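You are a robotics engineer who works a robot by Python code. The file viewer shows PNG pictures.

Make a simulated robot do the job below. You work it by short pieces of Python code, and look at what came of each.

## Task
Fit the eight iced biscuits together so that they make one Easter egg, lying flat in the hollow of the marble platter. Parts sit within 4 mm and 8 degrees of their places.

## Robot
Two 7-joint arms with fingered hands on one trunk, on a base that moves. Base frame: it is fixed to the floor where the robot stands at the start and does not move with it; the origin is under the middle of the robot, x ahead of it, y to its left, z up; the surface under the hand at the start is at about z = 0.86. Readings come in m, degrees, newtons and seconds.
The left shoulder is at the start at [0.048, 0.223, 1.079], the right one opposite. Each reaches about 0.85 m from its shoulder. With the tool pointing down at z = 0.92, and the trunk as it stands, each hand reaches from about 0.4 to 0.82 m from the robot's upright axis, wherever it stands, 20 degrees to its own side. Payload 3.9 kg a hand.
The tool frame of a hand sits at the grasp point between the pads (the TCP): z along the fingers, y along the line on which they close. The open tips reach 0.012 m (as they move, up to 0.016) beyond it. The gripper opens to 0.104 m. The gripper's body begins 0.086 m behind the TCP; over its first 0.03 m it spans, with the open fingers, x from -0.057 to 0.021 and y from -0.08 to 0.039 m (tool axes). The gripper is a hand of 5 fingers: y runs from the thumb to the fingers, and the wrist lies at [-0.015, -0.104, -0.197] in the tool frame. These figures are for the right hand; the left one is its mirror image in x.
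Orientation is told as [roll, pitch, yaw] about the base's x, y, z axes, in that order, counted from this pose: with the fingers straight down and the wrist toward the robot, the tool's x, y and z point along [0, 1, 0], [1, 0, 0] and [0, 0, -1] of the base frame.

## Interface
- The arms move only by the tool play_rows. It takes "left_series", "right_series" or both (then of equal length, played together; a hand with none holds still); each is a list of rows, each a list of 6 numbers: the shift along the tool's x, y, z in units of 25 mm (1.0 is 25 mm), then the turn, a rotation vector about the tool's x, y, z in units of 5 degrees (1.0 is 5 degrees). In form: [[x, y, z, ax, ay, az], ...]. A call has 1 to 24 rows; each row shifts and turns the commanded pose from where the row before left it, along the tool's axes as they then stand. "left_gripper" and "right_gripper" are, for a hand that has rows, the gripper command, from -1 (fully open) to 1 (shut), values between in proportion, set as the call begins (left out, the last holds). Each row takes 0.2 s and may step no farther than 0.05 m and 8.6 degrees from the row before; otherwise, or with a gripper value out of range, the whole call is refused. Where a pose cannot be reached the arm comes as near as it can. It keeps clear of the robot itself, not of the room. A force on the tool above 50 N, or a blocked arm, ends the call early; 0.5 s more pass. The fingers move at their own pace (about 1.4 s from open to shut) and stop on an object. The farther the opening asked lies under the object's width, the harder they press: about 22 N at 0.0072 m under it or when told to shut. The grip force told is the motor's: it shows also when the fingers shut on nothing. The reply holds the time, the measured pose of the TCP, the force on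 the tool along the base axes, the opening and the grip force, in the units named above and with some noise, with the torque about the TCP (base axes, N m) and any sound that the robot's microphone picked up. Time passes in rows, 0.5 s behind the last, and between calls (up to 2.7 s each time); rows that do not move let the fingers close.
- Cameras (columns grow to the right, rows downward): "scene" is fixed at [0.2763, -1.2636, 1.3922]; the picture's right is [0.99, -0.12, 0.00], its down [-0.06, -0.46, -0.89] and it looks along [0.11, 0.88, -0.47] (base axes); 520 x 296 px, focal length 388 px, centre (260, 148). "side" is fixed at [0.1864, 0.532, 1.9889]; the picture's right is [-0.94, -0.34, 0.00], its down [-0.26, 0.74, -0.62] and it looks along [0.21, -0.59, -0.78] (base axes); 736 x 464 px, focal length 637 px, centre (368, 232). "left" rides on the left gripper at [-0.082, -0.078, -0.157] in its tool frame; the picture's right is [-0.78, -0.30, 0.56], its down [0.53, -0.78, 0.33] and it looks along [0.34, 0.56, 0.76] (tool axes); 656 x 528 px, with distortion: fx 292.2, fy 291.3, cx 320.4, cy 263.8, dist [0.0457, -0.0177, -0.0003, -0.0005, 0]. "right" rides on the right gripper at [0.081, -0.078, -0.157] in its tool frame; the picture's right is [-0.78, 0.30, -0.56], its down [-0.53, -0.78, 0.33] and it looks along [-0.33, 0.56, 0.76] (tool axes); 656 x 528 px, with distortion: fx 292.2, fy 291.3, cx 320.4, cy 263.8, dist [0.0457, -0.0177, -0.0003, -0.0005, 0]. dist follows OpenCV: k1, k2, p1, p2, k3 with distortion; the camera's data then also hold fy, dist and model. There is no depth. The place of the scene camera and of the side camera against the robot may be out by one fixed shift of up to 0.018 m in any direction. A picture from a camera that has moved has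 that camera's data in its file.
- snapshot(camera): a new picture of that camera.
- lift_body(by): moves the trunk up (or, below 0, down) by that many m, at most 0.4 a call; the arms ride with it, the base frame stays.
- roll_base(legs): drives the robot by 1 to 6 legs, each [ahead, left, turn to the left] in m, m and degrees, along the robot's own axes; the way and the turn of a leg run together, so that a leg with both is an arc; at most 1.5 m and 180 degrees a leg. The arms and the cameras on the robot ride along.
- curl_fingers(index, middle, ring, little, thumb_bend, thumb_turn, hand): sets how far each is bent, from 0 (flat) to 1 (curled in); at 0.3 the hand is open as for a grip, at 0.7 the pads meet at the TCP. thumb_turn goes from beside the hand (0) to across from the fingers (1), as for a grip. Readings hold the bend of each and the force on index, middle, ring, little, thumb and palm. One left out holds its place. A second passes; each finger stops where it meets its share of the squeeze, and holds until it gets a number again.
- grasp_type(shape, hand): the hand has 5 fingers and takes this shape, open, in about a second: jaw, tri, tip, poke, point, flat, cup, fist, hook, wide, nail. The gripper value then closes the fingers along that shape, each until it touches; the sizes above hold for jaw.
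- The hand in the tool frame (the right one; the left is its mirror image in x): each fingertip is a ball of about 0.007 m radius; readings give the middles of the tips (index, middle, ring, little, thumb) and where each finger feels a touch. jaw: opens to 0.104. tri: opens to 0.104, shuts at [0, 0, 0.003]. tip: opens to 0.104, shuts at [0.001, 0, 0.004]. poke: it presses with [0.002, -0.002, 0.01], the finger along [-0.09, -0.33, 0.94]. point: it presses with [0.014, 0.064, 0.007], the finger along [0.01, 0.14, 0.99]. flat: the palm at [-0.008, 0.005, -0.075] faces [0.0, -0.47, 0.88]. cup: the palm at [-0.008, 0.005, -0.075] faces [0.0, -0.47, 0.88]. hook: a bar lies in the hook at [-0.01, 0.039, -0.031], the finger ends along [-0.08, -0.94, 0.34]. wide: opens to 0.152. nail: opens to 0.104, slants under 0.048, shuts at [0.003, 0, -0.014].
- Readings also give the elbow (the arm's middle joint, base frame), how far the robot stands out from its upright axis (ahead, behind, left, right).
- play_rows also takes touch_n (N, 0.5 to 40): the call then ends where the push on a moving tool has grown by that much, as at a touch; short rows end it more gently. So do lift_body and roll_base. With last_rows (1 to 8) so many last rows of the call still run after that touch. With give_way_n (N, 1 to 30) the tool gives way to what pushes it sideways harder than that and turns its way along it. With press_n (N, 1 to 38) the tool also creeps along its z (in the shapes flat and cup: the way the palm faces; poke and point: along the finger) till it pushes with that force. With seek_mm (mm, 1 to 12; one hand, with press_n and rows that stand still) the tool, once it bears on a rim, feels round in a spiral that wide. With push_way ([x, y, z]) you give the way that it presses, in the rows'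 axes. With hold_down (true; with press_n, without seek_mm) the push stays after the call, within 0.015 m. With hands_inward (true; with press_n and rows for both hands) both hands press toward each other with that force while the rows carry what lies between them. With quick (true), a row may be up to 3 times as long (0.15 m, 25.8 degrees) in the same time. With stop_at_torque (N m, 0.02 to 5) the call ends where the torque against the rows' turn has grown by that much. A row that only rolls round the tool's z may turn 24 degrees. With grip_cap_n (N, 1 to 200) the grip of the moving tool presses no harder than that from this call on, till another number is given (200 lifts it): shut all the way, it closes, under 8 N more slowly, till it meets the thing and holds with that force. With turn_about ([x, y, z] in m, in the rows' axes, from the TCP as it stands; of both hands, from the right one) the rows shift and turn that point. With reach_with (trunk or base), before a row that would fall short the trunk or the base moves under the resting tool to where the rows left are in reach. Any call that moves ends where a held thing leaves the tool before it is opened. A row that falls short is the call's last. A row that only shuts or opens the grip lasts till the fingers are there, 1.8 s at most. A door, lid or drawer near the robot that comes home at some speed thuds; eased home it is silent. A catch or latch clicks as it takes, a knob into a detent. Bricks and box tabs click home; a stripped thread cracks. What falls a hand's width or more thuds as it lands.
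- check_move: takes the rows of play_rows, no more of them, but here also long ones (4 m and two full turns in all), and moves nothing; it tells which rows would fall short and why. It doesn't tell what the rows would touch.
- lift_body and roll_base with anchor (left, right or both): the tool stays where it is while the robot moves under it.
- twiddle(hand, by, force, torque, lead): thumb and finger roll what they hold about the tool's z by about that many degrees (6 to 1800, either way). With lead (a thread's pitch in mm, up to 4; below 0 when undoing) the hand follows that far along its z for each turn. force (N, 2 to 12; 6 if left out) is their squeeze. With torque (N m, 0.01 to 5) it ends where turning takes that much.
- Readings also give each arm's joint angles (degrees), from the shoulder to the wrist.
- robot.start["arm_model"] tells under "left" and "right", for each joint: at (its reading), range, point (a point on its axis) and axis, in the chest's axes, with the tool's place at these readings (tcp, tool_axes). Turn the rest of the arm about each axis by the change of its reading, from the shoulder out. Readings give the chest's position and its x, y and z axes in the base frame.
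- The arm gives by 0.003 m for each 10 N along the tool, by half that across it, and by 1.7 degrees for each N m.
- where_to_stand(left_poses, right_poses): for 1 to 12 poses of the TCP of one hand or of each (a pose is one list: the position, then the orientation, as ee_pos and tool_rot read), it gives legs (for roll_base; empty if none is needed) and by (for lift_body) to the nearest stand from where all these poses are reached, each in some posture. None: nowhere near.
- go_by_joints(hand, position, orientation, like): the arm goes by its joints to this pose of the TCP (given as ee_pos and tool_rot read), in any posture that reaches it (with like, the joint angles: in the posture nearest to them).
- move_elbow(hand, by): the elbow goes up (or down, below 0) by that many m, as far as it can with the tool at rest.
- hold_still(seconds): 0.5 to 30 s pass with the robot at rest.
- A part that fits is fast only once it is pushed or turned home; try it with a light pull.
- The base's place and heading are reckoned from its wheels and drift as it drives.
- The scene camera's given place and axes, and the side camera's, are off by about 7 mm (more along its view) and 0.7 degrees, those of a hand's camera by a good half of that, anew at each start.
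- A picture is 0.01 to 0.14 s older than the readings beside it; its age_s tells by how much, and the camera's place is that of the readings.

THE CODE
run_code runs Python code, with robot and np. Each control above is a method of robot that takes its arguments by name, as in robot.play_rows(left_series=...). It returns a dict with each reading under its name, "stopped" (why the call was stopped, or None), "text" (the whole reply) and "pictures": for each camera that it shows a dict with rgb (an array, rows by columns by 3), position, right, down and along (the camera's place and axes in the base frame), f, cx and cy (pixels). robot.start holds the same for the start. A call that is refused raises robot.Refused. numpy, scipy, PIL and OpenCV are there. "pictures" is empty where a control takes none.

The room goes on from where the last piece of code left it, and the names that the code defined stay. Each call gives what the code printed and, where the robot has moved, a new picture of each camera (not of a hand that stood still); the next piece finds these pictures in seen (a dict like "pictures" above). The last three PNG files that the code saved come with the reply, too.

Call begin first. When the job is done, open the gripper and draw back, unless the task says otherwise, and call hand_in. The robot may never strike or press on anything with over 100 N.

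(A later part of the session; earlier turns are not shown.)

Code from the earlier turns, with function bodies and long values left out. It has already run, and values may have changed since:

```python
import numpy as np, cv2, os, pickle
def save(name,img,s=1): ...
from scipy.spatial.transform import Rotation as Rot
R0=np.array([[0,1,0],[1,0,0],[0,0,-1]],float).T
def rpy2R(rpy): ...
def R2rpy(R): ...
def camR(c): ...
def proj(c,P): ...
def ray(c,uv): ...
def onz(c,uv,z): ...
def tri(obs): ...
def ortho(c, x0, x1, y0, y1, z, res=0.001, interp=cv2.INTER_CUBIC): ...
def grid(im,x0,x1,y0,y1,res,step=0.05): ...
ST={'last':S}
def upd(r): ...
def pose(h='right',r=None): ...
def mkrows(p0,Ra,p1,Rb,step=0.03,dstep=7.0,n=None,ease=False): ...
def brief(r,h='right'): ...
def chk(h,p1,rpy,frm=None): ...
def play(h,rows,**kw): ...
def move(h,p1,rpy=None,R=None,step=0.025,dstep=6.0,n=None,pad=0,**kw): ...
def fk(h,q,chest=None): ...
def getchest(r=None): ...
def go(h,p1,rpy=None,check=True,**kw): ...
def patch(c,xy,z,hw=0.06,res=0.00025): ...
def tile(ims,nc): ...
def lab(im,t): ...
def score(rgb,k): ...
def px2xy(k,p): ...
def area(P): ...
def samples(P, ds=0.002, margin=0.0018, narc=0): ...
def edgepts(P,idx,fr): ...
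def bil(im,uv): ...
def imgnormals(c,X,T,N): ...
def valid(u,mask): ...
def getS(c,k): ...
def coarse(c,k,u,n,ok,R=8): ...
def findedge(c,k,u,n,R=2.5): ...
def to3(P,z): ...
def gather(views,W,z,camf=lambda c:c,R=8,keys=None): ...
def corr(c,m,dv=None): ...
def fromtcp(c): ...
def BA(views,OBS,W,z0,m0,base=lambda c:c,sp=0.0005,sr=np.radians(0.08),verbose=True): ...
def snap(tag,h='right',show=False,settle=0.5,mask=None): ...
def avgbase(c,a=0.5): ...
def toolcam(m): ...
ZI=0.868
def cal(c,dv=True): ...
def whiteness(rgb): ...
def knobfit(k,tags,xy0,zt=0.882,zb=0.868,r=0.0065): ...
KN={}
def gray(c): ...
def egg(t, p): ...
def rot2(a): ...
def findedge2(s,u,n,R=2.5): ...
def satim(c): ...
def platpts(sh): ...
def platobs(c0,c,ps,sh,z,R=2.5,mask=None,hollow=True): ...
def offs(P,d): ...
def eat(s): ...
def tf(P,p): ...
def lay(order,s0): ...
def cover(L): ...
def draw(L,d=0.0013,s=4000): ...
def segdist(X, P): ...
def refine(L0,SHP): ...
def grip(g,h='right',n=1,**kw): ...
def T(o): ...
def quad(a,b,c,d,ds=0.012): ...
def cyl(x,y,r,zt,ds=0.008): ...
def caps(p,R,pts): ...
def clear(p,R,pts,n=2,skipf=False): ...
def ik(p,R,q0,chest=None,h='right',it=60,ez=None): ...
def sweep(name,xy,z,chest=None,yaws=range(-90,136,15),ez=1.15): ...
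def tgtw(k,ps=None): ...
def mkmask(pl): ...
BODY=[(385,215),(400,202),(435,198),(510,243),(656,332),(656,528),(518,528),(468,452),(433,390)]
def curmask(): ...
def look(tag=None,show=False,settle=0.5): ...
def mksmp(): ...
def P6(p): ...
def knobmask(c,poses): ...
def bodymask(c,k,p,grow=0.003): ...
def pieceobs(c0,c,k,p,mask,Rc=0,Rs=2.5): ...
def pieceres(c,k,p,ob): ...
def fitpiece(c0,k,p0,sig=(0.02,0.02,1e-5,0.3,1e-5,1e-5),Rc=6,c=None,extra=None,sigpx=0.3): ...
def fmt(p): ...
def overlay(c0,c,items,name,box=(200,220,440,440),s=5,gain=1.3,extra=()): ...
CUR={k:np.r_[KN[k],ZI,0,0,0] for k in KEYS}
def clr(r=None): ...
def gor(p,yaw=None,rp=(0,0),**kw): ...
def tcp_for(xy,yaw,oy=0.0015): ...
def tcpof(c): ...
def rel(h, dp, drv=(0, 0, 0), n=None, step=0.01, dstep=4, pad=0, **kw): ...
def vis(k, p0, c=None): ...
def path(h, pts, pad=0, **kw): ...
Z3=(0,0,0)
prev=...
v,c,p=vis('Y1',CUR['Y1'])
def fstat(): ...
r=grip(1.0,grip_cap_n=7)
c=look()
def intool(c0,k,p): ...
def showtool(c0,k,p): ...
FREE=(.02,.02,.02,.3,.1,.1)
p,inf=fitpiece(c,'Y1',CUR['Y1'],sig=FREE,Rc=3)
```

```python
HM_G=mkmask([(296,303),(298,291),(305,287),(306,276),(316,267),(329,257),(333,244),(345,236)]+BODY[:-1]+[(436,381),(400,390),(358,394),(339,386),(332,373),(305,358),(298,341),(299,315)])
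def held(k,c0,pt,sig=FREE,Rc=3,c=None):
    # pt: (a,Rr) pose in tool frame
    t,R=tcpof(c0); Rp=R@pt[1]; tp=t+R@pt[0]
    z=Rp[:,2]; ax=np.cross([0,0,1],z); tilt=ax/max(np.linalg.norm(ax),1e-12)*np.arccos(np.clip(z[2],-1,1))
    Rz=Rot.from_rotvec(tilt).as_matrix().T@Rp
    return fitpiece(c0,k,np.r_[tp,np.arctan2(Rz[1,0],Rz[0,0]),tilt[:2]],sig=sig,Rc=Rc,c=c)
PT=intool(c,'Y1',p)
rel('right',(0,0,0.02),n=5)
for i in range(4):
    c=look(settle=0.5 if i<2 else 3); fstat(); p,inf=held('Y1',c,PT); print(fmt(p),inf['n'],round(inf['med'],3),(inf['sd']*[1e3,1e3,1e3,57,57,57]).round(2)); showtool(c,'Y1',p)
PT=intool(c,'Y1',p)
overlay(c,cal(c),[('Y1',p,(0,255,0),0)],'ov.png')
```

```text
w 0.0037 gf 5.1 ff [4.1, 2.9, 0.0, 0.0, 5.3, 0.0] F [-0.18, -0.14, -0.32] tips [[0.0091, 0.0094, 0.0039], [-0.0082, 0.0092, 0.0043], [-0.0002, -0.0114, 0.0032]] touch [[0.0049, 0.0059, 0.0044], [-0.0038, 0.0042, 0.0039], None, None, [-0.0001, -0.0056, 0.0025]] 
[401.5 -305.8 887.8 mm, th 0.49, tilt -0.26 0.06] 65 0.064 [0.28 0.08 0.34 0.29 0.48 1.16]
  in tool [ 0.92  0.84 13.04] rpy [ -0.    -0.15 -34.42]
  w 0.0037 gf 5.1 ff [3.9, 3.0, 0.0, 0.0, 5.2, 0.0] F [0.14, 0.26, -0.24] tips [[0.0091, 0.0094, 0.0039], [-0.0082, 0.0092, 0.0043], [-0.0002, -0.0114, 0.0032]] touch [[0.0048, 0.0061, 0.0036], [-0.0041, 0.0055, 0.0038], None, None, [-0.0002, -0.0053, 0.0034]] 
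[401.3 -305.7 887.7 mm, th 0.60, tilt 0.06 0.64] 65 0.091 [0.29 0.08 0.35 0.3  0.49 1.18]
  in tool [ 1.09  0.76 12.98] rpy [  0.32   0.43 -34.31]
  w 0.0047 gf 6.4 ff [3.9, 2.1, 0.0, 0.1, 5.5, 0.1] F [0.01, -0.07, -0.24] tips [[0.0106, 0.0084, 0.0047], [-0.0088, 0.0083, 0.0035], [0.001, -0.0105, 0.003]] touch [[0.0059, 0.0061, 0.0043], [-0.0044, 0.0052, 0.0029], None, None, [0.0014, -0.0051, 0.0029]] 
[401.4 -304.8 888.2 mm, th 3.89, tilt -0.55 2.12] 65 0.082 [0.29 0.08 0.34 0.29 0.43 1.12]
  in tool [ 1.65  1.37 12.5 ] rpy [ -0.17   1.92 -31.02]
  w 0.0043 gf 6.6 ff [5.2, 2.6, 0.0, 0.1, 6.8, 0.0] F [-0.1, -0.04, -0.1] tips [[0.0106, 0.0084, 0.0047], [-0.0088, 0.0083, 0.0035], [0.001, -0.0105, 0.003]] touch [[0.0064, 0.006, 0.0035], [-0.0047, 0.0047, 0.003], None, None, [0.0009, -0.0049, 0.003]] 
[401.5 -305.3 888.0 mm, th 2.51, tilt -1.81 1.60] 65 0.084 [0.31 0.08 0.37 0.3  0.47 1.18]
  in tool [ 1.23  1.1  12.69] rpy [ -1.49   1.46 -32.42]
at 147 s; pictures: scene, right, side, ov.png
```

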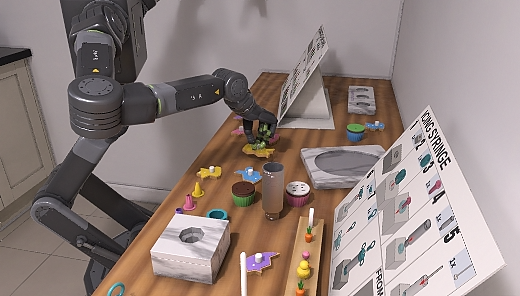

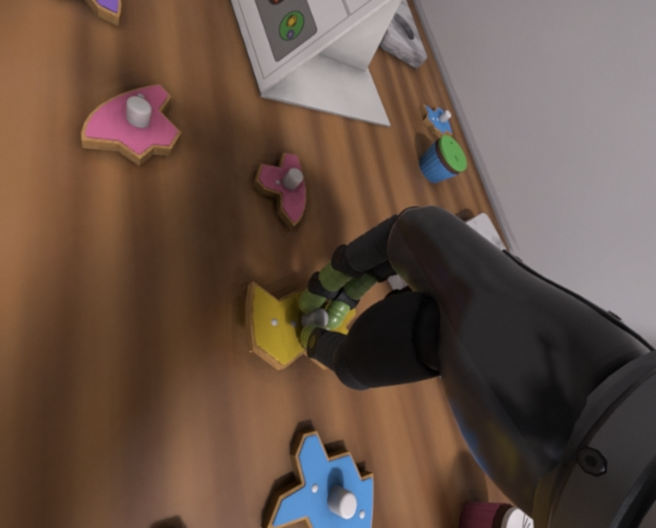

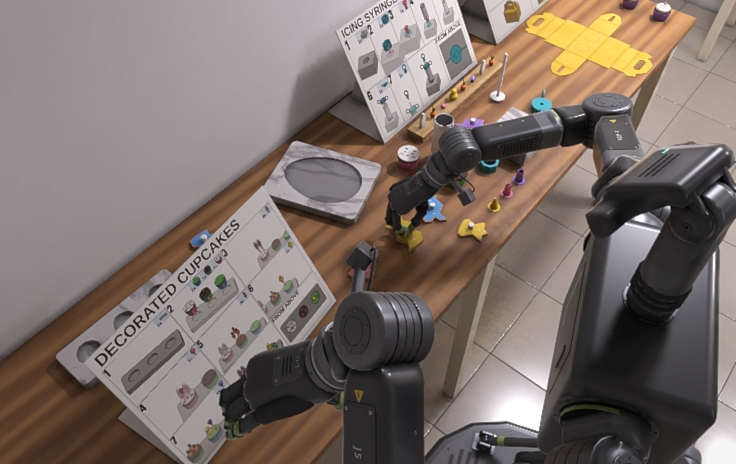

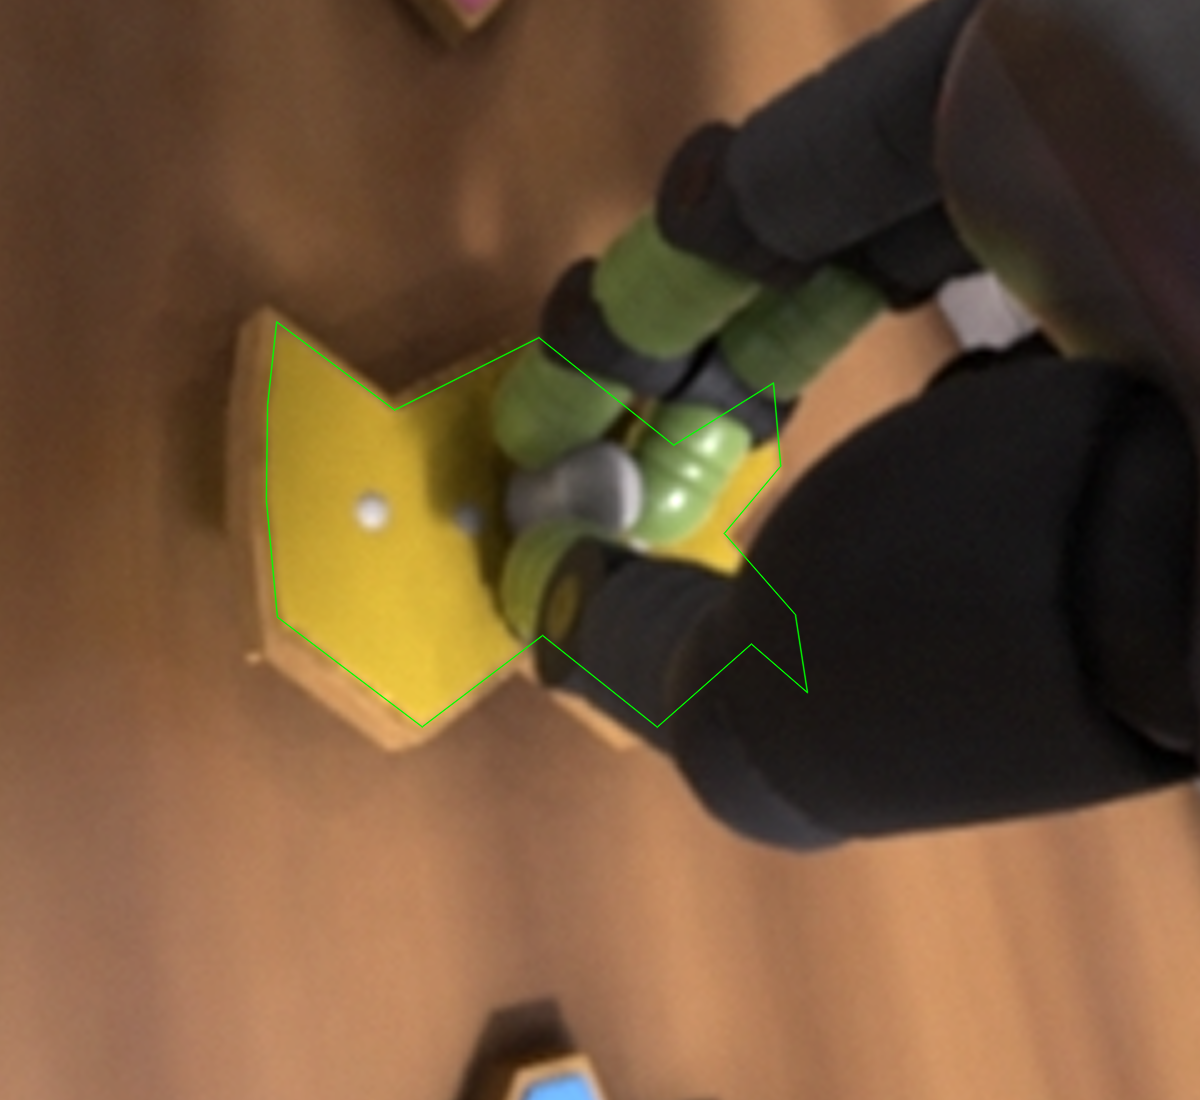

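```python
rel('right',(0,0,-0.015),n=4)
def mon(k,n,dt):
    global PT
    for i in range(n):
        c=look(settle=dt); p,inf=held(k,c,PT); a,Rr=intool(c,k,p); PT=(a,Rr); r=ST['last']
        print(r['time_s'],'tool',(a*1e3).round(2),Rot.from_matrix(R0@Rr).as_euler('xyz',degrees=True).round(1),'z %.1f'%(p[2]*1e3),'w',r['right_width'],r['right_finger forces'],r['right_bend'])
    return c,p
c,p=mon('Y1',12,1.0)
```

```text
148.8 tool [ 1.21  0.97 12.81] [ -1.1   2.3 -31.2] z 873.3 w 0.0042 [5.0, 2.9, 0.0, 0.1, 6.5, 0.0] [0.68, 0.7, 1.0, 1.0, 0.68, 1.0]
149.8 tool [ 1.17  0.96 12.8 ] [ -1.3   2.2 -31.3] z 873.3 w 0.0042 [5.1, 2.9, 0.0, 0.0, 6.5, 0.0] [0.68, 0.7, 1.0, 1.0, 0.68, 1.0]
150.8 tool [ 1.13  0.88 12.82] [ -1.5   2.4 -31.6] z 873.3 w 0.0042 [5.0, 2.9, 0.0, 0.0, 6.6, 0.1] [0.68, 0.7, 1.0, 1.0, 0.68, 1.0]
151.8 tool [ 1.1   0.93 12.86] [ -1.2   2.2 -30.9] z 873.3 w 0.0043 [5.1, 2.8, 0.0, 0.1, 6.6, 0.1] [0.68, 0.7, 1.0, 1.0, 0.68, 1.0]
152.8 tool [ 1.2   0.89 12.79] [ -1.1   2.4 -30.8] z 873.3 w 0.0043 [5.1, 2.7, 0.1, 0.1, 6.8, 0.0] [0.68, 0.7, 1.0, 1.0, 0.68, 1.0]
153.8 tool [ 0.52  0.76 13.22] [ -1.7   1.9 -31.9] z 872.9 w 0.0042 [6.6, 3.9, 0.0, 0.1, 6.8, 0.0] [0.67, 0.7, 1.0, 1.0, 0.68, 1.0]
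154.8 tool [ 0.51  0.67 13.17] [ -2.1   2.1 -32.2] z 873.0 w 0.0042 [6.7, 4.0, 0.0, 0.0, 6.8, 0.0] [0.67, 0.7, 1.0, 1.0, 0.68, 1.0]
155.8 tool [ 0.6   0.47 13.04] [ -2.4   2.6 -32.4] z 873.1 w 0.0042 [6.7, 3.9, 0.0, 0.1, 6.8, 0.0] [0.67, 0.7, 1.0, 1.0, 0.68, 1.0]
156.8 tool [ 0.99  0.47 13.04] [ -1.6   3.1 -31. ] z 873.1 w 0.0037 [8.0, 5.7, 0.0, 0.1, 6.6, 0.1] [0.67, 0.69, 1.0, 1.0, 0.68, 1.0]
157.8 tool [ 1.    0.63 13.26] [ -0.5   1.7 -30.9] z 872.9 w 0.0021 [7.7, 5.5, 0.1, 0.1, 6.4, 0.0] [0.67, 0.69, 1.0, 1.0, 0.69, 1.0]
158.8 tool [ 0.96  0.71 13.25] [ -0.5   1.4 -30.8] z 872.9 w 0.0021 [7.8, 5.5, 0.0, 0.0, 6.4, 0.0] [0.67, 0.69, 1.0, 1.0, 0.69, 1.0]
159.8 tool [ 1.4   0.8  13.01] [ -0.8   1.2 -30. ] z 873.1 w 0.0027 [5.9, 3.0, 0.1, 0.0, 6.2, 0.0] [0.68, 0.69, 1.0, 1.0, 0.68, 1.0]
at 160 s; pictures: scene, right, side
```

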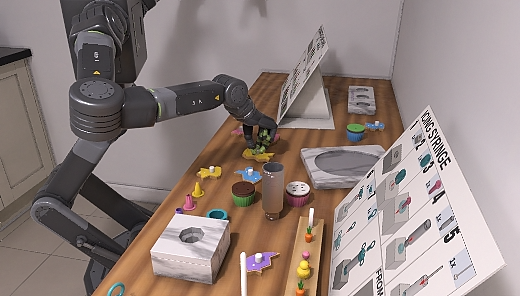

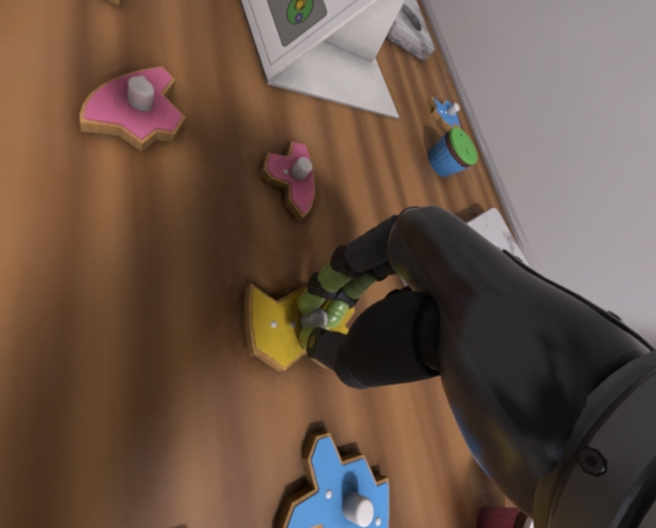

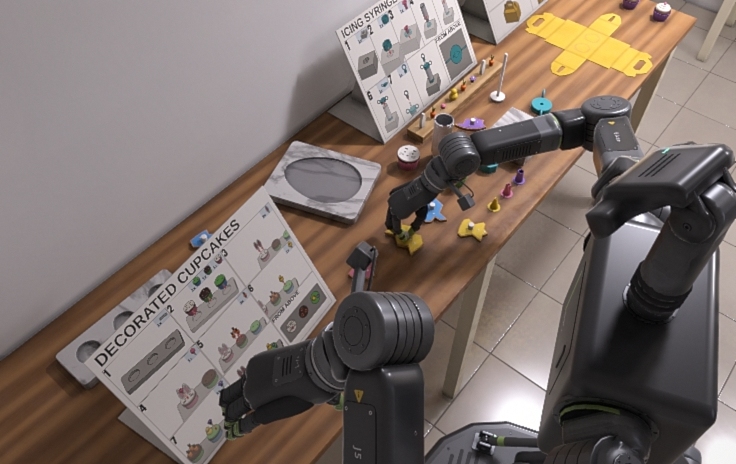

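```python
print('value 0.9, cap 15'); r=grip(0.9,grip_cap_n=15); c,p=mon('Y1',10,1.0)
print('shut, cap 12'); r=grip(1.0,grip_cap_n=12); c,p=mon('Y1',10,1.0)
```

```text
value 0.9, cap 15
161.4 tool [ 1.51  0.45 13.2 ] [  2.6   1.6 -35.4] z 872.9 w 0.0057 [0.9, 0.4, 0.0, 0.0, 0.8, 0.0] [0.67, 0.68, 1.0, 1.0, 0.67, 1.0]
162.4 tool [ 1.54  0.46 13.12] [  1.3   2.1 -35.4] z 873.0 w 0.0049 [0.7, 0.7, 0.1, 0.0, 1.1, 0.0] [0.67, 0.68, 1.0, 1.0, 0.67, 1.0]
163.4 tool [ 1.94  0.81 12.92] [  3.5   0.  -37. ] z 873.2 w 0.0049 [1.0, 0.9, 0.1, 0.1, 1.7, 0.0] [0.68, 0.69, 1.0, 1.0, 0.68, 1.0]
164.5 tool [ 1.54  0.63 13.38] [  0.4   1.6 -38.7] z 872.7 w 0.0052 [1.0, 1.2, 0.0, 0.1, 1.7, 0.0] [0.67, 0.69, 1.0, 1.0, 0.67, 1.0]
165.5 tool [ 1.27  0.77 13.04] [  0.1   2.  -34.4] z 873.1 w 0.0062 [1.1, 1.1, 0.1, 0.0, 2.0, 0.1] [0.67, 0.68, 1.0, 1.0, 0.67, 1.0]
166.7 tool [ 0.89  0.92 13.58] [ -1.2  -0.4 -38.4] z 872.5 w 0.0058 [1.2, 0.8, 0.0, 0.1, 1.6, 0.0] [0.67, 0.69, 1.0, 1.0, 0.67, 1.0]
168.2 tool [ 2.11  0.77 12.95] [  3.1   3.  -37.3] z 873.2 w 0.0067 [1.0, 0.9, 0.0, 0.0, 1.7, 0.0] [0.68, 0.69, 1.0, 1.0, 0.67, 1.0]
169.4 tool [ 1.43  0.32 13.97] [ -2.2   2.8 -36.1] z 872.1 w 0.0041 [1.4, 1.4, 0.1, 0.0, 1.7, 0.0] [0.66, 0.68, 1.0, 1.0, 0.67, 1.0]
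170.4 tool [ 2.16  0.68 13.04] [  2.6   3.6 -37.6] z 873.1 w 0.0058 [0.8, 1.1, 0.0, 0.1, 1.6, 0.1] [0.67, 0.69, 1.0, 1.0, 0.67, 1.0]
171.6 tool [ 0.89  0.57 13.27] [ -1.7   0.2 -37.7] z 872.9 w 0.0063 [1.2, 1.0, 0.0, 0.0, 1.5, 0.1] [0.67, 0.69, 1.0, 1.0, 0.66, 1.0]
shut, cap 12
173.4 tool [ 0.7   0.61 13.11] [ -4.    2.7 -36.8] z 873.0 w 0.0047 [7.4, 4.9, 0.0, 0.0, 10.7, 0.0] [0.67, 0.7, 1.0, 1.0, 0.67, 1.0]
174.4 tool [ 0.73  0.55 13.5 ] [ -3.6   3.6 -36.9] z 872.6 w 0.0047 [7.5, 4.9, 0.0, 0.1, 10.7, 0.0] [0.67, 0.7, 1.0, 1.0, 0.67, 1.0]
175.4 tool [ 1.19  0.39 13.04] [ -0.8   3.1 -33.7] z 873.1 w 0.0048 [8.1, 7.0, 0.0, 0.1, 7.6, 0.0] [0.68, 0.7, 1.0, 1.0, 0.67, 1.0]
176.4 tool [ 1.14  0.45 13.29] [ -0.9   3.1 -33.9] z 872.8 w 0.0047 [8.0, 7.0, 0.0, 0.0, 7.3, 0.1] [0.68, 0.7, 1.0, 1.0, 0.67, 1.0]
177.4 tool [ 1.21  0.36 13.19] [ -1.1   3.4 -34.1] z 872.9 w 0.0047 [7.9, 7.0, 0.1, 0.1, 7.4, 0.1] [0.68, 0.7, 1.0, 1.0, 0.67, 1.0]
178.4 tool [ 1.19  0.47 12.8 ] [ -1.2   2.5 -33.9] z 873.3 w 0.0047 [7.9, 7.1, 0.0, 0.1, 7.3, 0.0] [0.68, 0.7, 1.0, 1.0, 0.67, 1.0]
179.4 tool [ 1.27  0.49 13.28] [ -1.    3.2 -34.7] z 872.8 w 0.0047 [8.0, 6.6, 0.0, 0.1, 7.2, 0.1] [0.68, 0.7, 1.0, 1.0, 0.67, 1.0]
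180.4 tool [ 1.3   0.56 13.11] [ -1.    2.9 -34.5] z 873.0 w 0.0047 [8.0, 6.5, 0.1, 0.0, 7.2, 0.1] [0.68, 0.7, 1.0, 1.0, 0.67, 1.0]
181.4 tool [ 1.18  0.88 13.  ] [ -0.5   2.2 -34.5] z 873.1 w 0.0053 [4.9, 2.9, 0.1, 0.0, 6.8, 0.1] [0.69, 0.7, 1.0, 1.0, 0.67, 1.0]
182.4 tool [ 1.15  0.9  12.98] [ -0.8   2.2 -34.6] z 873.1 w 0.0053 [4.8, 3.0, 0.0, 0.0, 6.9, 0.0] [0.69, 0.7, 1.0, 1.0, 0.67, 1.0]
at 182 s; pictures: scene, side
```

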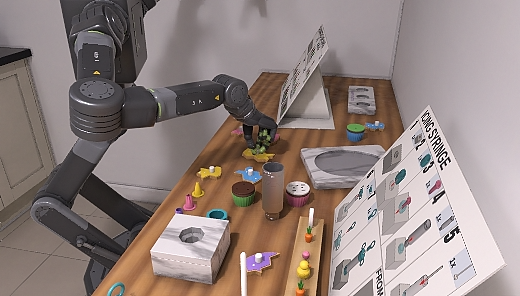

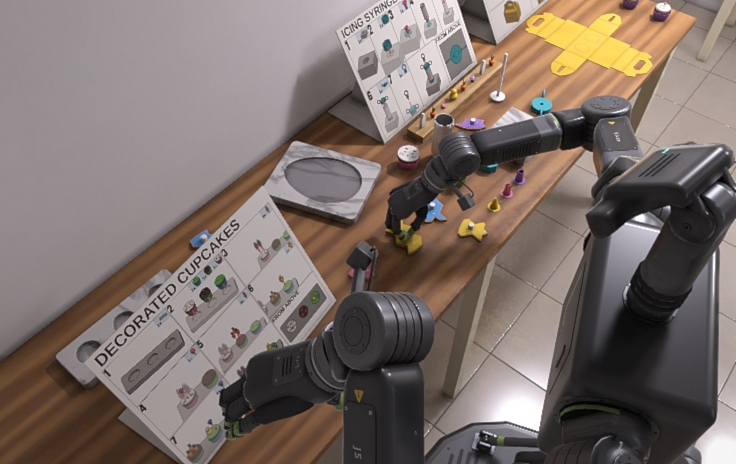

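```python
r=upd(robot.curl_fingers(index=0.72,middle=0.72,thumb_bend=0.72,hand='right')); fstat(); c,p=mon('Y1',14,1.0)
overlay(c,cal(c),[('Y1',p,(0,255,0),0)],'ov.png')
```

```text
w 0.0069 gf 6.9 ff [5.7, 3.9, 0.0, 0.0, 4.2, 0.1] F [-0.01, -0.26, -0.05] tips [[0.0072, 0.0093, 0.0045], [-0.0105, 0.0055, 0.0006], [-0.0011, -0.0112, 0.0057]] touch [[0.0036, 0.0058, 0.0041], [-0.0061, 0.0021, 0.004], None, None, [-0.0001, -0.0065, 0.0037]] 
184.7 tool [ 0.82  1.22 13.64] [  4.9  -6.5 -44.3] z 872.6 w 0.0069 [6.8, 6.9, 0.1, 0.0, 4.7, 0.0] [0.69, 0.71, 1.0, 1.0, 0.7, 1.0]
185.7 tool [ 0.89  1.28 13.71] [  5.4  -6.3 -44.1] z 872.5 w 0.0069 [6.9, 7.1, 0.1, 0.0, 4.7, 0.0] [0.69, 0.71, 1.0, 1.0, 0.7, 1.0]
186.7 tool [ 0.94  1.29 13.58] [  5.2  -6.2 -44.1] z 872.7 w 0.0069 [6.8, 7.1, 0.0, 0.0, 4.7, 0.0] [0.69, 0.71, 1.0, 1.0, 0.7, 1.0]
187.7 tool [ 0.93  1.19 13.53] [  5.2  -6.2 -44.2] z 872.7 w 0.0069 [6.8, 7.1, 0.0, 0.0, 4.7, 0.0] [0.69, 0.71, 1.0, 1.0, 0.7, 1.0]
188.7 tool [ 0.74  1.21 13.54] [  4.7  -7.2 -44.5] z 872.7 w 0.0069 [6.8, 7.0, 0.0, 0.1, 4.8, 0.1] [0.69, 0.71, 1.0, 1.0, 0.7, 1.0]
189.7 tool [ 0.89  1.19 13.39] [  4.6  -6.5 -44.4] z 872.9 w 0.0069 [6.8, 6.9, 0.1, 0.0, 4.6, 0.1] [0.69, 0.71, 1.0, 1.0, 0.7, 1.0]
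190.7 tool [ 0.85  1.31 13.83] [  5.2  -6.2 -44.2] z 872.4 w 0.0069 [6.8, 7.0, 0.0, 0.1, 4.7, 0.0] [0.69, 0.71, 1.0, 1.0, 0.7, 1.0]
191.7 tool [ 0.87  1.19 13.5 ] [  4.8  -6.5 -44.3] z 872.8 w 0.0069 [6.9, 7.0, 0.1, 0.0, 4.7, 0.1] [0.69, 0.71, 1.0, 1.0, 0.7, 1.0]
192.7 tool [ 0.83  1.29 13.75] [  5.3  -6.5 -44.2] z 872.5 w 0.0069 [6.9, 6.9, 0.0, 0.0, 4.7, 0.0] [0.69, 0.71, 1.0, 1.0, 0.7, 1.0]
193.7 tool [ 0.83  1.23 13.65] [  4.8  -6.4 -44.3] z 872.6 w 0.0069 [6.7, 6.9, 0.0, 0.0, 4.7, 0.1] [0.69, 0.71, 1.0, 1.0, 0.7, 1.0]
194.7 tool [ 0.76  1.27 13.64] [  4.8  -6.9 -44.4] z 872.6 w 0.0069 [6.8, 7.0, 0.0, 0.0, 4.7, 0.1] [0.69, 0.71, 1.0, 1.0, 0.7, 1.0]
195.7 tool [ 0.89  1.3  13.64] [  5.4  -6.5 -44.1] z 872.6 w 0.0069 [6.8, 7.0, 0.1, 0.1, 4.7, 0.0] [0.69, 0.71, 1.0, 1.0, 0.7, 1.0]
196.7 tool [ 0.81  1.31 13.66] [  5.4  -6.9 -44.2] z 872.6 w 0.0069 [6.7, 7.0, 0.0, 0.1, 4.8, 0.0] [0.69, 0.71, 1.0, 1.0, 0.7, 1.0]
197.7 tool [ 0.9   1.28 13.68] [  5.3  -6.3 -44.2] z 872.6 w 0.0069 [6.8, 7.1, 0.1, 0.1, 4.6, 0.0] [0.69, 0.71, 1.0, 1.0, 0.7, 1.0]
at 198 s; pictures: scene, side, ov.png
```

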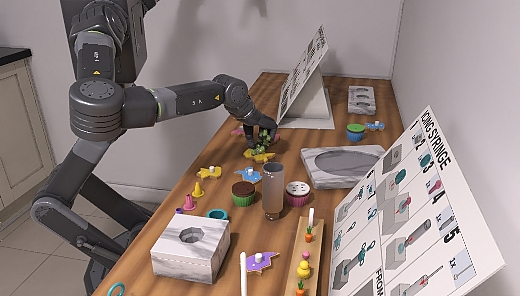

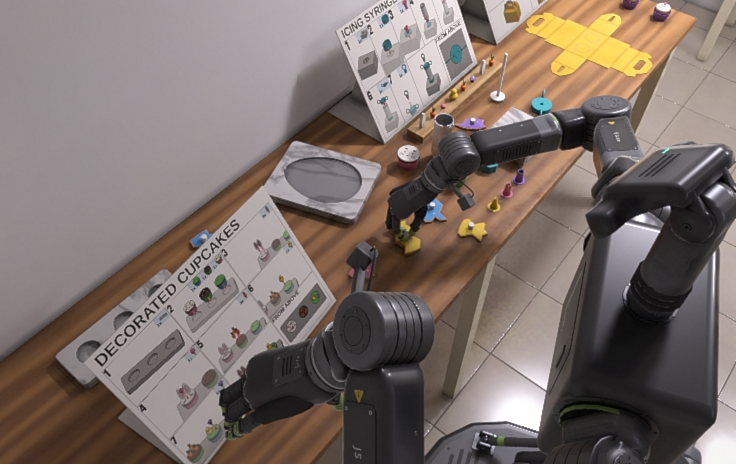

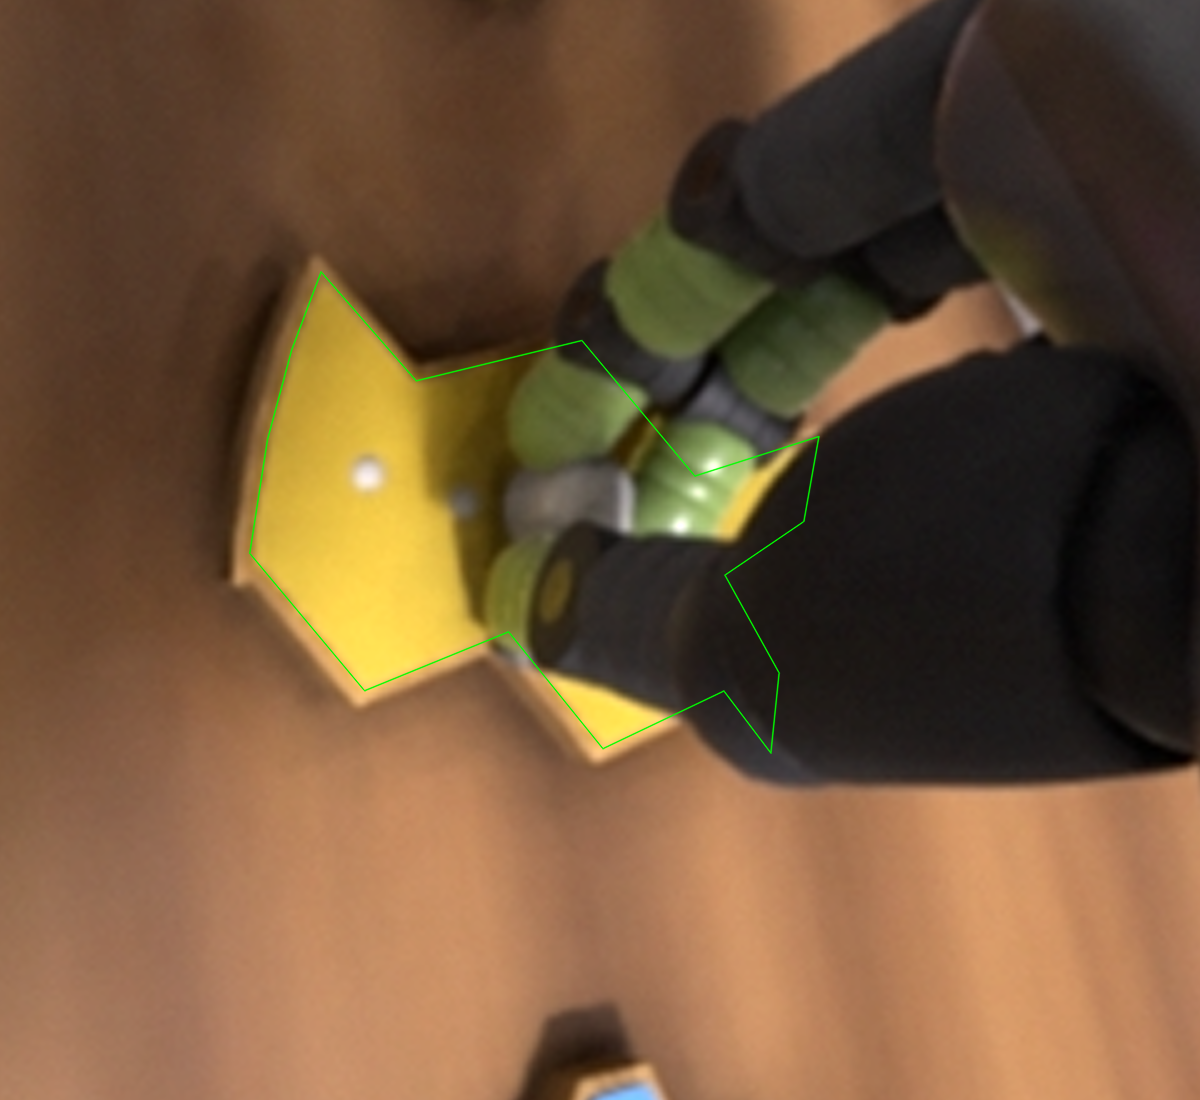

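```python
r=grip(1.0,grip_cap_n=7); c,p=mon('Y1',1,0.5)
dz=p[2]-ZI
rel('right',(0,0,-dz),n=4); c,p=mon('Y1',1,0.5); fstat(); print(fmt(p))
r=grip(0.55); c=look(); fstat(); p2,inf=fitpiece(c,'Y1',np.r_[p[:2],ZI,p[3],0,0],sig=(.02,.02,.02,.3,1e-5,1e-5),Rc=3); print('released',fmt(p2)); showtool(c,'Y1',p2); PT=intool(c,'Y1',p2)
r=grip(1.0,grip_cap_n=7); c,p=mon('Y1',1,0.5); fstat()
r=upd(robot.curl_fingers(little=1.0,hand='right')); fstat(); c,p=mon('Y1',2,0.5)
```

```text
198.9 tool [ 2.84  2.95 14.38] [  2.5  -0.9 -42. ] z 871.7 w 0.0 [4.3, 4.3, 0.0, 0.1, 6.1, 0.1] [0.66, 0.7, 0.99, 1.0, 0.7, 1.0]
200.4 tool [ 2.37  3.13 14.35] [  1.2  -0.4 -41.4] z 867.6 w 0.0 [5.2, 3.2, 0.0, 0.1, 5.8, 0.0] [0.65, 0.71, 1.0, 1.0, 0.7, 1.0]
  w 0.0 gf 4.9 ff [5.2, 3.2, 0.0, 0.1, 5.8, 0.0] F [0.07, 0.07, -0.14] tips [[0.0094, 0.011, 0.005], [-0.0085, 0.005, 0.0023], [0.0005, -0.0092, 0.0041]] touch [[0.0058, 0.0081, 0.0045], [-0.0036, 0.0052, 0.0021], None, None, [0.0019, -0.0031, 0.0048]] 
[403.2 -302.4 867.6 mm, th -6.50, tilt 0.87 -0.23]
  w 0.0225 gf 0.0 ff [0.1, 0.1, 0.1, 0.0, 0.0, 0.1] F [0.21, -0.26, 0.34] tips [[0.0084, 0.0187, 0.0045], [-0.0079, 0.019, 0.0043], [-0.0002, -0.0204, 0.0029]] touch None 
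released [402.3 -301.6 867.8 mm, th -7.20, tilt 0.00 -0.00]
  in tool [ 3.4   2.75 14.08] rpy [  0.27  -0.27 -42.08]
204.3 tool [ 2.31  0.12 14.05] [  0.2  -0.2 -34.3] z 867.9 w 0.0028 [5.0, 1.4, 0.0, 0.0, 5.4, 0.0] [0.67, 0.71, 0.99, 1.0, 0.68, 1.0]
  w 0.0028 gf 4.9 ff [5.0, 1.4, 0.0, 0.0, 5.4, 0.0] F [0.18, 0.12, -0.13] tips [[0.0087, 0.0091, 0.0045], [-0.0094, 0.0057, 0.0031], [-0.002, -0.0112, 0.0037]] touch [[0.0058, 0.0045, 0.0049], [-0.0035, 0.0033, 0.0023], None, None, [-0.0004, -0.0052, 0.0024]] 
  w 0.0081 gf 4.9 ff [3.8, 1.4, 0.0, 0.1, 4.7, 0.0] F [-0.13, 0.05, 0.76] tips [[0.0087, 0.0101, 0.0054], [-0.0094, 0.0057, 0.0031], [-0.002, -0.0112, 0.0037]] touch [[0.0057, 0.0063, 0.0051], [-0.0037, 0.0032, 0.0038], None, None, [0.0009, -0.0048, 0.003]] 
205.9 tool [ 2.5   0.73 14.19] [  0.5  -0.4 -33.8] z 867.8 w 0.0081 [3.9, 1.4, 0.1, 0.0, 4.7, 0.1] [0.67, 0.7, 1.0, 1.0, 0.69, 1.0]
206.4 tool [ 2.37  0.77 14.4 ] [  0.4  -0.5 -34. ] z 867.6 w 0.0081 [3.8, 1.5, 0.0, 0.0, 4.7, 0.0] [0.67, 0.7, 1.0, 1.0, 0.69, 1.0]
at 206 s; pictures: scene, right, side
```

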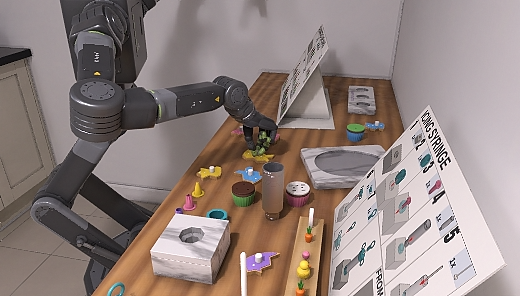

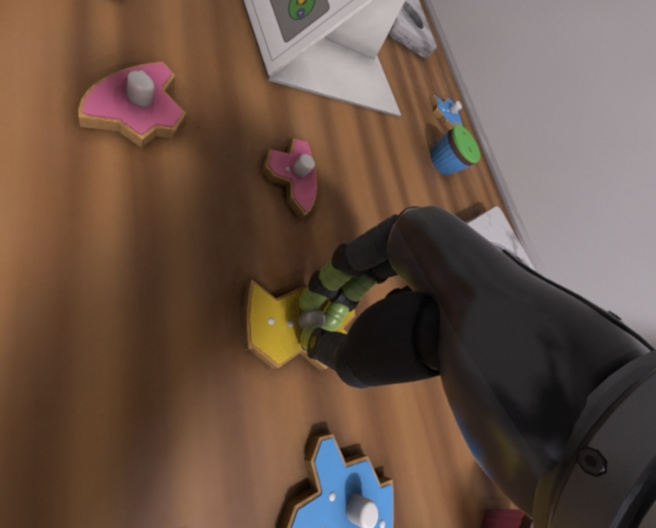

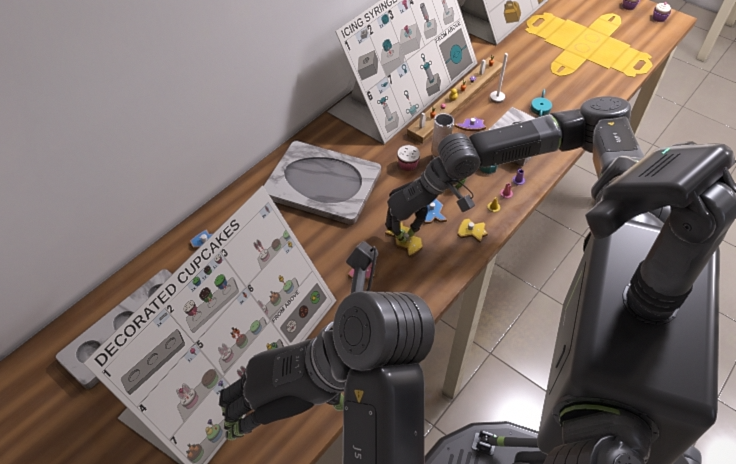

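```python
rel('right',(0,0,0.006),n=2); c,p=mon('Y1',6,1.5)
rel('right',(0,0,0.01),(0,0,-15)); c,p=mon('Y1',1,0.5)
rel('right',(0,0,-0.01),(0,0,15)); c,p=mon('Y1',2,0.5); print(ST['last']['right_shape'])
```

```text
208.7 tool [ 2.46  0.35 14.18] [ -1.5   0.8 -34.3] z 874.2 w 0.0081 [3.7, 1.5, 0.0, 0.1, 4.6, 0.0] [0.66, 0.7, 1.0, 1.0, 0.69, 1.0]
210.2 tool [ 2.39  0.45 14.25] [ -1.5   0.5 -34.3] z 874.2 w 0.0081 [3.7, 1.5, 0.1, 0.0, 4.5, 0.0] [0.66, 0.7, 1.0, 1.0, 0.69, 1.0]
211.7 tool [ 2.27  0.63 14.39] [ -1.1  -0.2 -34. ] z 874.0 w 0.0081 [3.7, 1.4, 0.1, 0.0, 4.6, 0.1] [0.66, 0.7, 1.0, 1.0, 0.69, 1.0]
213.2 tool [ 2.42  0.46 14.38] [ -1.2   0.6 -34.1] z 874.0 w 0.0081 [3.7, 1.5, 0.1, 0.1, 4.6, 0.0] [0.66, 0.7, 1.0, 1.0, 0.69, 1.0]
214.7 tool [ 2.36  0.59 14.32] [ -1.1   0.  -34. ] z 874.1 w 0.0081 [3.7, 1.4, 0.0, 0.1, 4.7, 0.1] [0.66, 0.7, 1.0, 1.0, 0.69, 1.0]
216.2 tool [ 2.49  0.56 14.37] [ -0.8   0.5 -33.8] z 874.0 w 0.0081 [3.8, 1.4, 0.1, 0.0, 4.6, 0.1] [0.66, 0.7, 1.0, 1.0, 0.69, 1.0]
217.9 tool [ 2.3   0.76 14.41] [ -0.8  -0.2 -33.7] z 884.9 w 0.0081 [3.8, 1.5, 0.1, 0.0, 4.5, 0.0] [0.66, 0.7, 1.0, 1.0, 0.69, 1.0]
219.6 tool [ 2.39  0.51 14.44] [ -1.6   0.6 -34.1] z 874.2 w 0.0081 [3.8, 1.3, 0.0, 0.0, 4.5, 0.0] [0.66, 0.7, 1.0, 1.0, 0.69, 1.0]
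220.1 tool [ 2.44  0.47 14.49] [ -1.1   0.8 -34. ] z 874.1 w 0.0081 [3.8, 1.3, 0.1, 0.0, 4.5, 0.0] [0.66, 0.7, 1.0, 1.0, 0.69, 1.0]
fingers
at 220 s; pictures: scene, right, side
```

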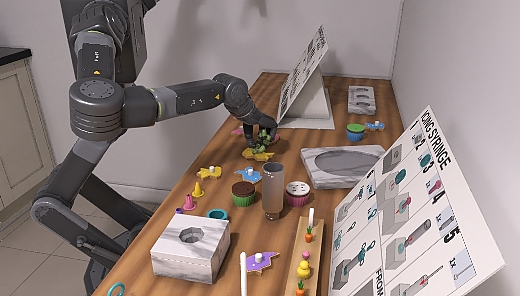

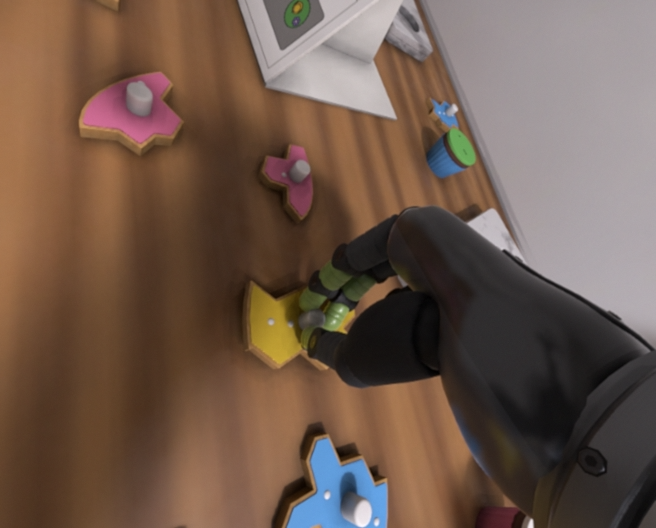

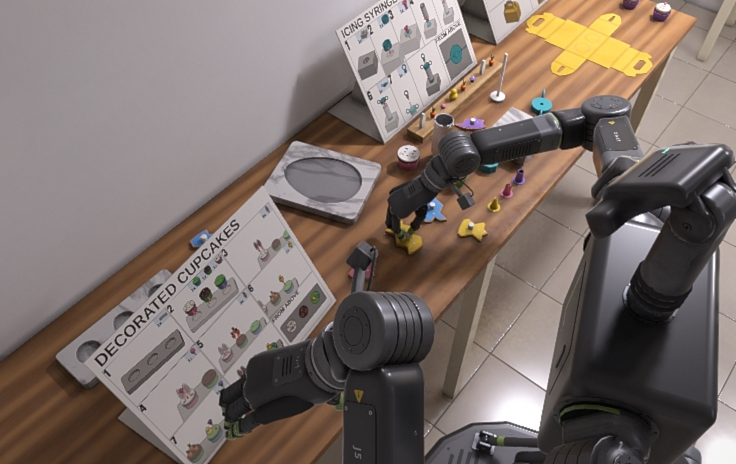

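```python
rel('right',(0,0,-0.0062),n=4); c,p=mon('Y1',1,0.5); fstat(); print(fmt(p)); showtool(c,'Y1',p)
r=grip(0.55); c=look(); fstat(); print(ST['last']['right_shape']); FLAT=(.02,.02,.02,.3,1e-5,1e-5)
p2,inf=fitpiece(c,'Y1',np.r_[p[:2],ZI,p[3],0,0],sig=FLAT,Rc=3); print('released',fmt(p2)); showtool(c,'Y1',p2)
rel('right',(0,0,0.05),n=6); r=grip(0.3); c=look()
p2,inf=fitpiece(c,'Y1',np.r_[p2[:2],ZI,p2[3],0,0]); CUR['Y1']=p2; print(fmt(p2))
```

```text
221.8 tool [ 2.29  0.71 14.45] [ -1.1  -0.3 -33.9] z 868.6 w 0.0081 [3.8, 1.3, 0.1, 0.1, 4.5, 0.0] [0.66, 0.7, 1.0, 1.0, 0.69, 1.0]
  w 0.0081 gf 4.3 ff [3.8, 1.3, 0.1, 0.1, 4.5, 0.0] F [0.16, 0.18, 0.1] tips [[0.0087, 0.0101, 0.0054], [-0.0094, 0.0057, 0.0031], [-0.002, -0.0112, 0.0037]] touch [[0.0069, 0.0067, 0.005], [-0.0038, 0.003, 0.0028], None, None, [0.0006, -0.0046, 0.0029]] 
[401.2 -304.6 868.6 mm, th 0.75, tilt -1.10 -0.01]
  in tool [ 2.29  0.71 14.45] rpy [ -1.14  -0.26 -33.9 ]
  w 0.0224 gf 0.1 ff [0.0, 0.0, 0.0, 0.1, 0.0, 0.0] F [0.28, -0.13, 0.16] tips [[0.0088, 0.0193, 0.0046], [-0.0086, 0.0171, 0.0036], [-0.0005, -0.0201, 0.0033]] touch None 
tri
released [400.9 -304.1 868.4 mm, th 0.70, tilt -0.00 -0.00]
  in tool [ 2.86  0.75 14.71] rpy [ 1.000e-02 -2.400e-01 -3.395e+01]
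[400.5 -304.1 868.0 mm, th 0.84, tilt 0.00 -0.00]
at 227 s; pictures: scene, right, side
```

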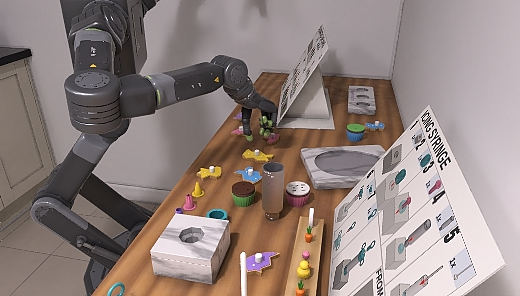

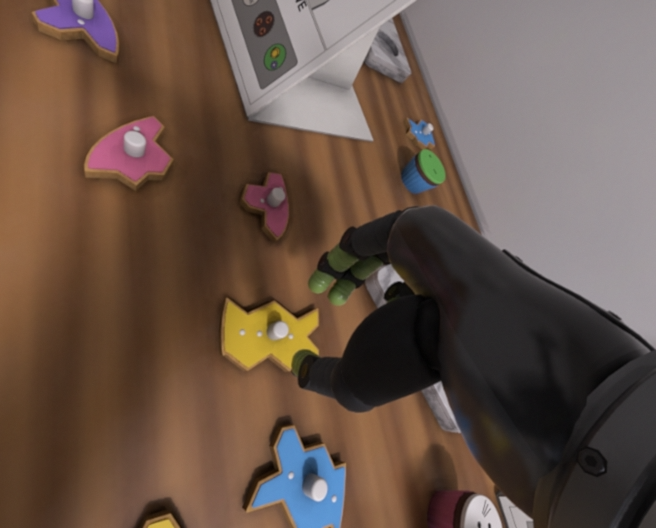

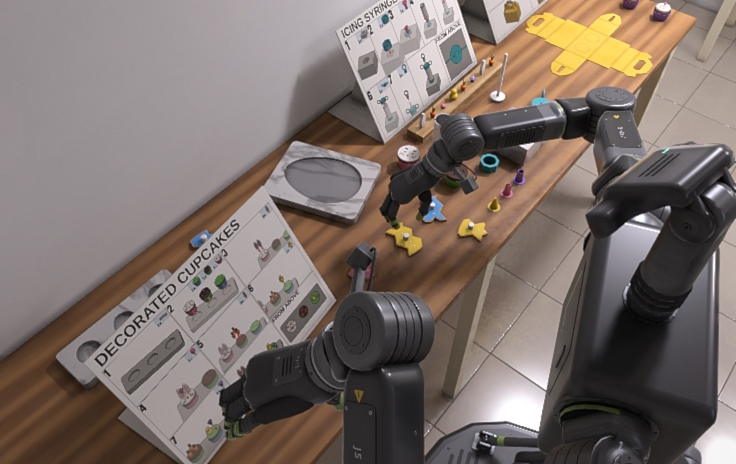

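```python
print('block corner',T([('c4',(348,631),1.5),('c5',(110,682),1.5)]),T([('c5',(357,683),1.5),('c4',(492,640),1.5)]))
for yaw in [-30,-40,-50,-60]:
    R=rpy2R([0,0,yaw]); p=np.r_[KN['V2'],0.882]; q,err,pts=ik(p,R,[37,96,-39,61,94,-53,2]); print(yaw,err,q.round(),clear(p,R,pts,5))
GOAL=np.array([0.0004,0.0009,0.0135])   # piece origin in the tool frame at the grip
def yawof(R): return np.degrees(np.arctan2(R[1,1],R[0,1]))
def level_drv(c,yaw=None):
    t,R=tcpof(c); Rd=rpy2R([0,0,yawof(R) if yaw is None else yaw]); return np.degrees(Rot.from_matrix(Rd@R.T).as_rotvec())
def approach(k,yaw,zs=(0.902,),z0=None):
    z0=CUR[k][2] if z0 is None else z0
    c=look(); p,inf=fitpiece(c,k,CUR[k]); print('seen',fmt(p),inf['n'],round(inf['med'],2)); CUR[k]=p.copy()
    Rd=rpy2R([0,0,yaw])
    for dz in (0.02,0.0):
        t,R=tcpof(c); want=p[:3]-Rd@GOAL+[0,0,dz]
        rel('right',want-t,level_drv(c,yaw),step=0.006,**({'touch_n':4} if dz==0 else {}))
        c=look(); p,inf=fitpiece(c,k,CUR[k],sig=FLAT,Rc=3); showtool(c,k,p)
    for i in range(4):
        a,Rr=intool(c,k,p); e=a-GOAL
        if abs(e[0])<0.0007 and abs(e[1])<0.001 and abs(e[2])<0.0009: break
        d=tcpof(c)[1]@e; path('right',[(d+[0,0,0.004],Z3,2),((0,0,-0.004),Z3,2)])
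        c=look(); p,inf=fitpiece(c,k,CUR[k],sig=FLAT,Rc=3); showtool(c,k,p)
    print('clear',clr()); fstat()
    return c,p
def close(k,c,p,cap=7):
    global PT
    PT=intool(c,k,p)
    grip(0.62); grip(1.0,grip_cap_n=cap); upd(robot.hold_still(seconds=0.5)); fstat()
    upd(robot.curl_fingers(little=1.0,hand='right')); c=look(); fstat()
    p,inf=held(k,c,PT,sig=FLAT); print('on table',fmt(p),inf['n'],round(inf['med'],2)); showtool(c,k,p); PT=intool(c,k,p)
    return c,p
def inhand(k,n=3,sig=(.005,.005,.0005,.2,.03,.03)):
    global PT
    A=[];Rs=[]
    for i in range(n):
        c=look(); p,inf=held(k,c,PT,sig=sig); a,Rr=intool(c,k,p); A.append(a); Rs.append(Rr)
    PT=(np.mean(A,0),Rot.from_matrix(Rs).mean().as_matrix())
    print('held',(PT[0]*1e3).round(2),Rot.from_matrix(R0@PT[1]).as_euler('xyz',degrees=True).round(2),'spread',(np.std(A,0)*1e3).round(2),inf['n'],round(inf['med'],2),ST['last']['right_finger forces'])
    return c,p
gor([0.40,-0.40,1.06],-10); gor([0.35,-0.60,1.07],-38); grip(0.45); gor([*tcp_for(KN['V2'],-38),1.05],-38); gor([*tcp_for(KN['V2'],-38),0.96],-38,step=0.015)
```

```text
block corner ([0.303, -0.654, 0.906], [[0.0, 0.7], [0.2, -1.0]]) ([0.265, -0.758, 0.917], [[-0.0, -0.5], [0.1, 0.3]])
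-30 9.493105351585454e-06 [ 29.  95. -60.  73.  97. -25.  11.] [(0.015, 'thumb', 'block'), (0.022, 'fing', 'rack'), (0.025, 'fing', 'rack'), (0.034, 'hand', 'block'), (0.044, 'curl', 'rack')]
-40 3.1727344110053565e-05 [ 25.  95. -55.  76.  79. -28.  38.] [(0.017, 'thumb', 'block'), (0.022, 'fing', 'rack'), (0.027, 'fing', 'rack'), (0.033, 'hand', 'block'), (0.039, 'cam', 'tube')]
-50 5.656123455494882e-05 [ 24.  94. -53.  78.  66. -35.  57.] [(0.02, 'thumb', 'block'), (0.023, 'fing', 'rack'), (0.031, 'fing', 'rack'), (0.032, 'cam', 'tube'), (0.032, 'hand', 'block')]
-60 4.7573314996552964e-05 [ 25.  92. -50.  79.  59. -44.  70.] [(0.024, 'fing', 'rack'), (0.024, 'thumb', 'block'), (0.029, 'cam', 'tube'), (0.033, 'hand', 'block'), (0.035, 'fing', 'rack')]
t 229.0 stop None pos [0.4013, -0.4, 1.0609] rot [-0.1, 0.0, -9.9] F [0.2, 0.9, 0.2] w 0.0355 gf 0.0 q [32.1, 88.5, -19.1, 123.8, 69.3, -74.2, 46.1] elb [0.0402, -0.5505, 1.2001]
   clear [(0.142, 'curl', 'tube'), (0.149, 'fing', 'tube')]
t 231.4 stop None pos [0.349, -0.6018, 1.0698] rot [0.1, -0.2, -37.7] F [0.6, 0.2, 0.4] w 0.0355 gf 0.0 q [35.4, 114.1, -41.7, 106.4, 80.2, -52.4, 49.3] elb [-0.0406, -0.5276, 1.313]
   clear [(0.069, 'fing', 'tube'), (0.074, 'fing', 'tube')]
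t 234.7 stop None pos [0.3508, -0.7189, 1.0488] rot [0.1, 0.5, -37.8] F [0.2, -0.4, -0.3] w 0.0286 gf 0.1 q [36.1, 105.5, -44.2, 80.2, 90.5, -49.7, 22.8] elb [-0.0184, -0.544, 1.2745]
   clear [(0.099, 'curl', 'rod'), (0.112, 'fing', 'rod')]
t 236.4 stop None pos [0.3526, -0.7167, 0.96] rot [0.0, 0.0, -38.2] F [-0.2, -1.1, -0.7] w 0.0286 gf 0.1 q [32.8, 102.0, -54.3, 81.0, 85.5, -36.1, 30.1] elb [-0.0007, -0.5479, 1.2551]
   clear [(0.05, 'thumb', 'block'), (0.065, 'fing', 'toppers')]
at 236 s; pictures: scene, right, side
```

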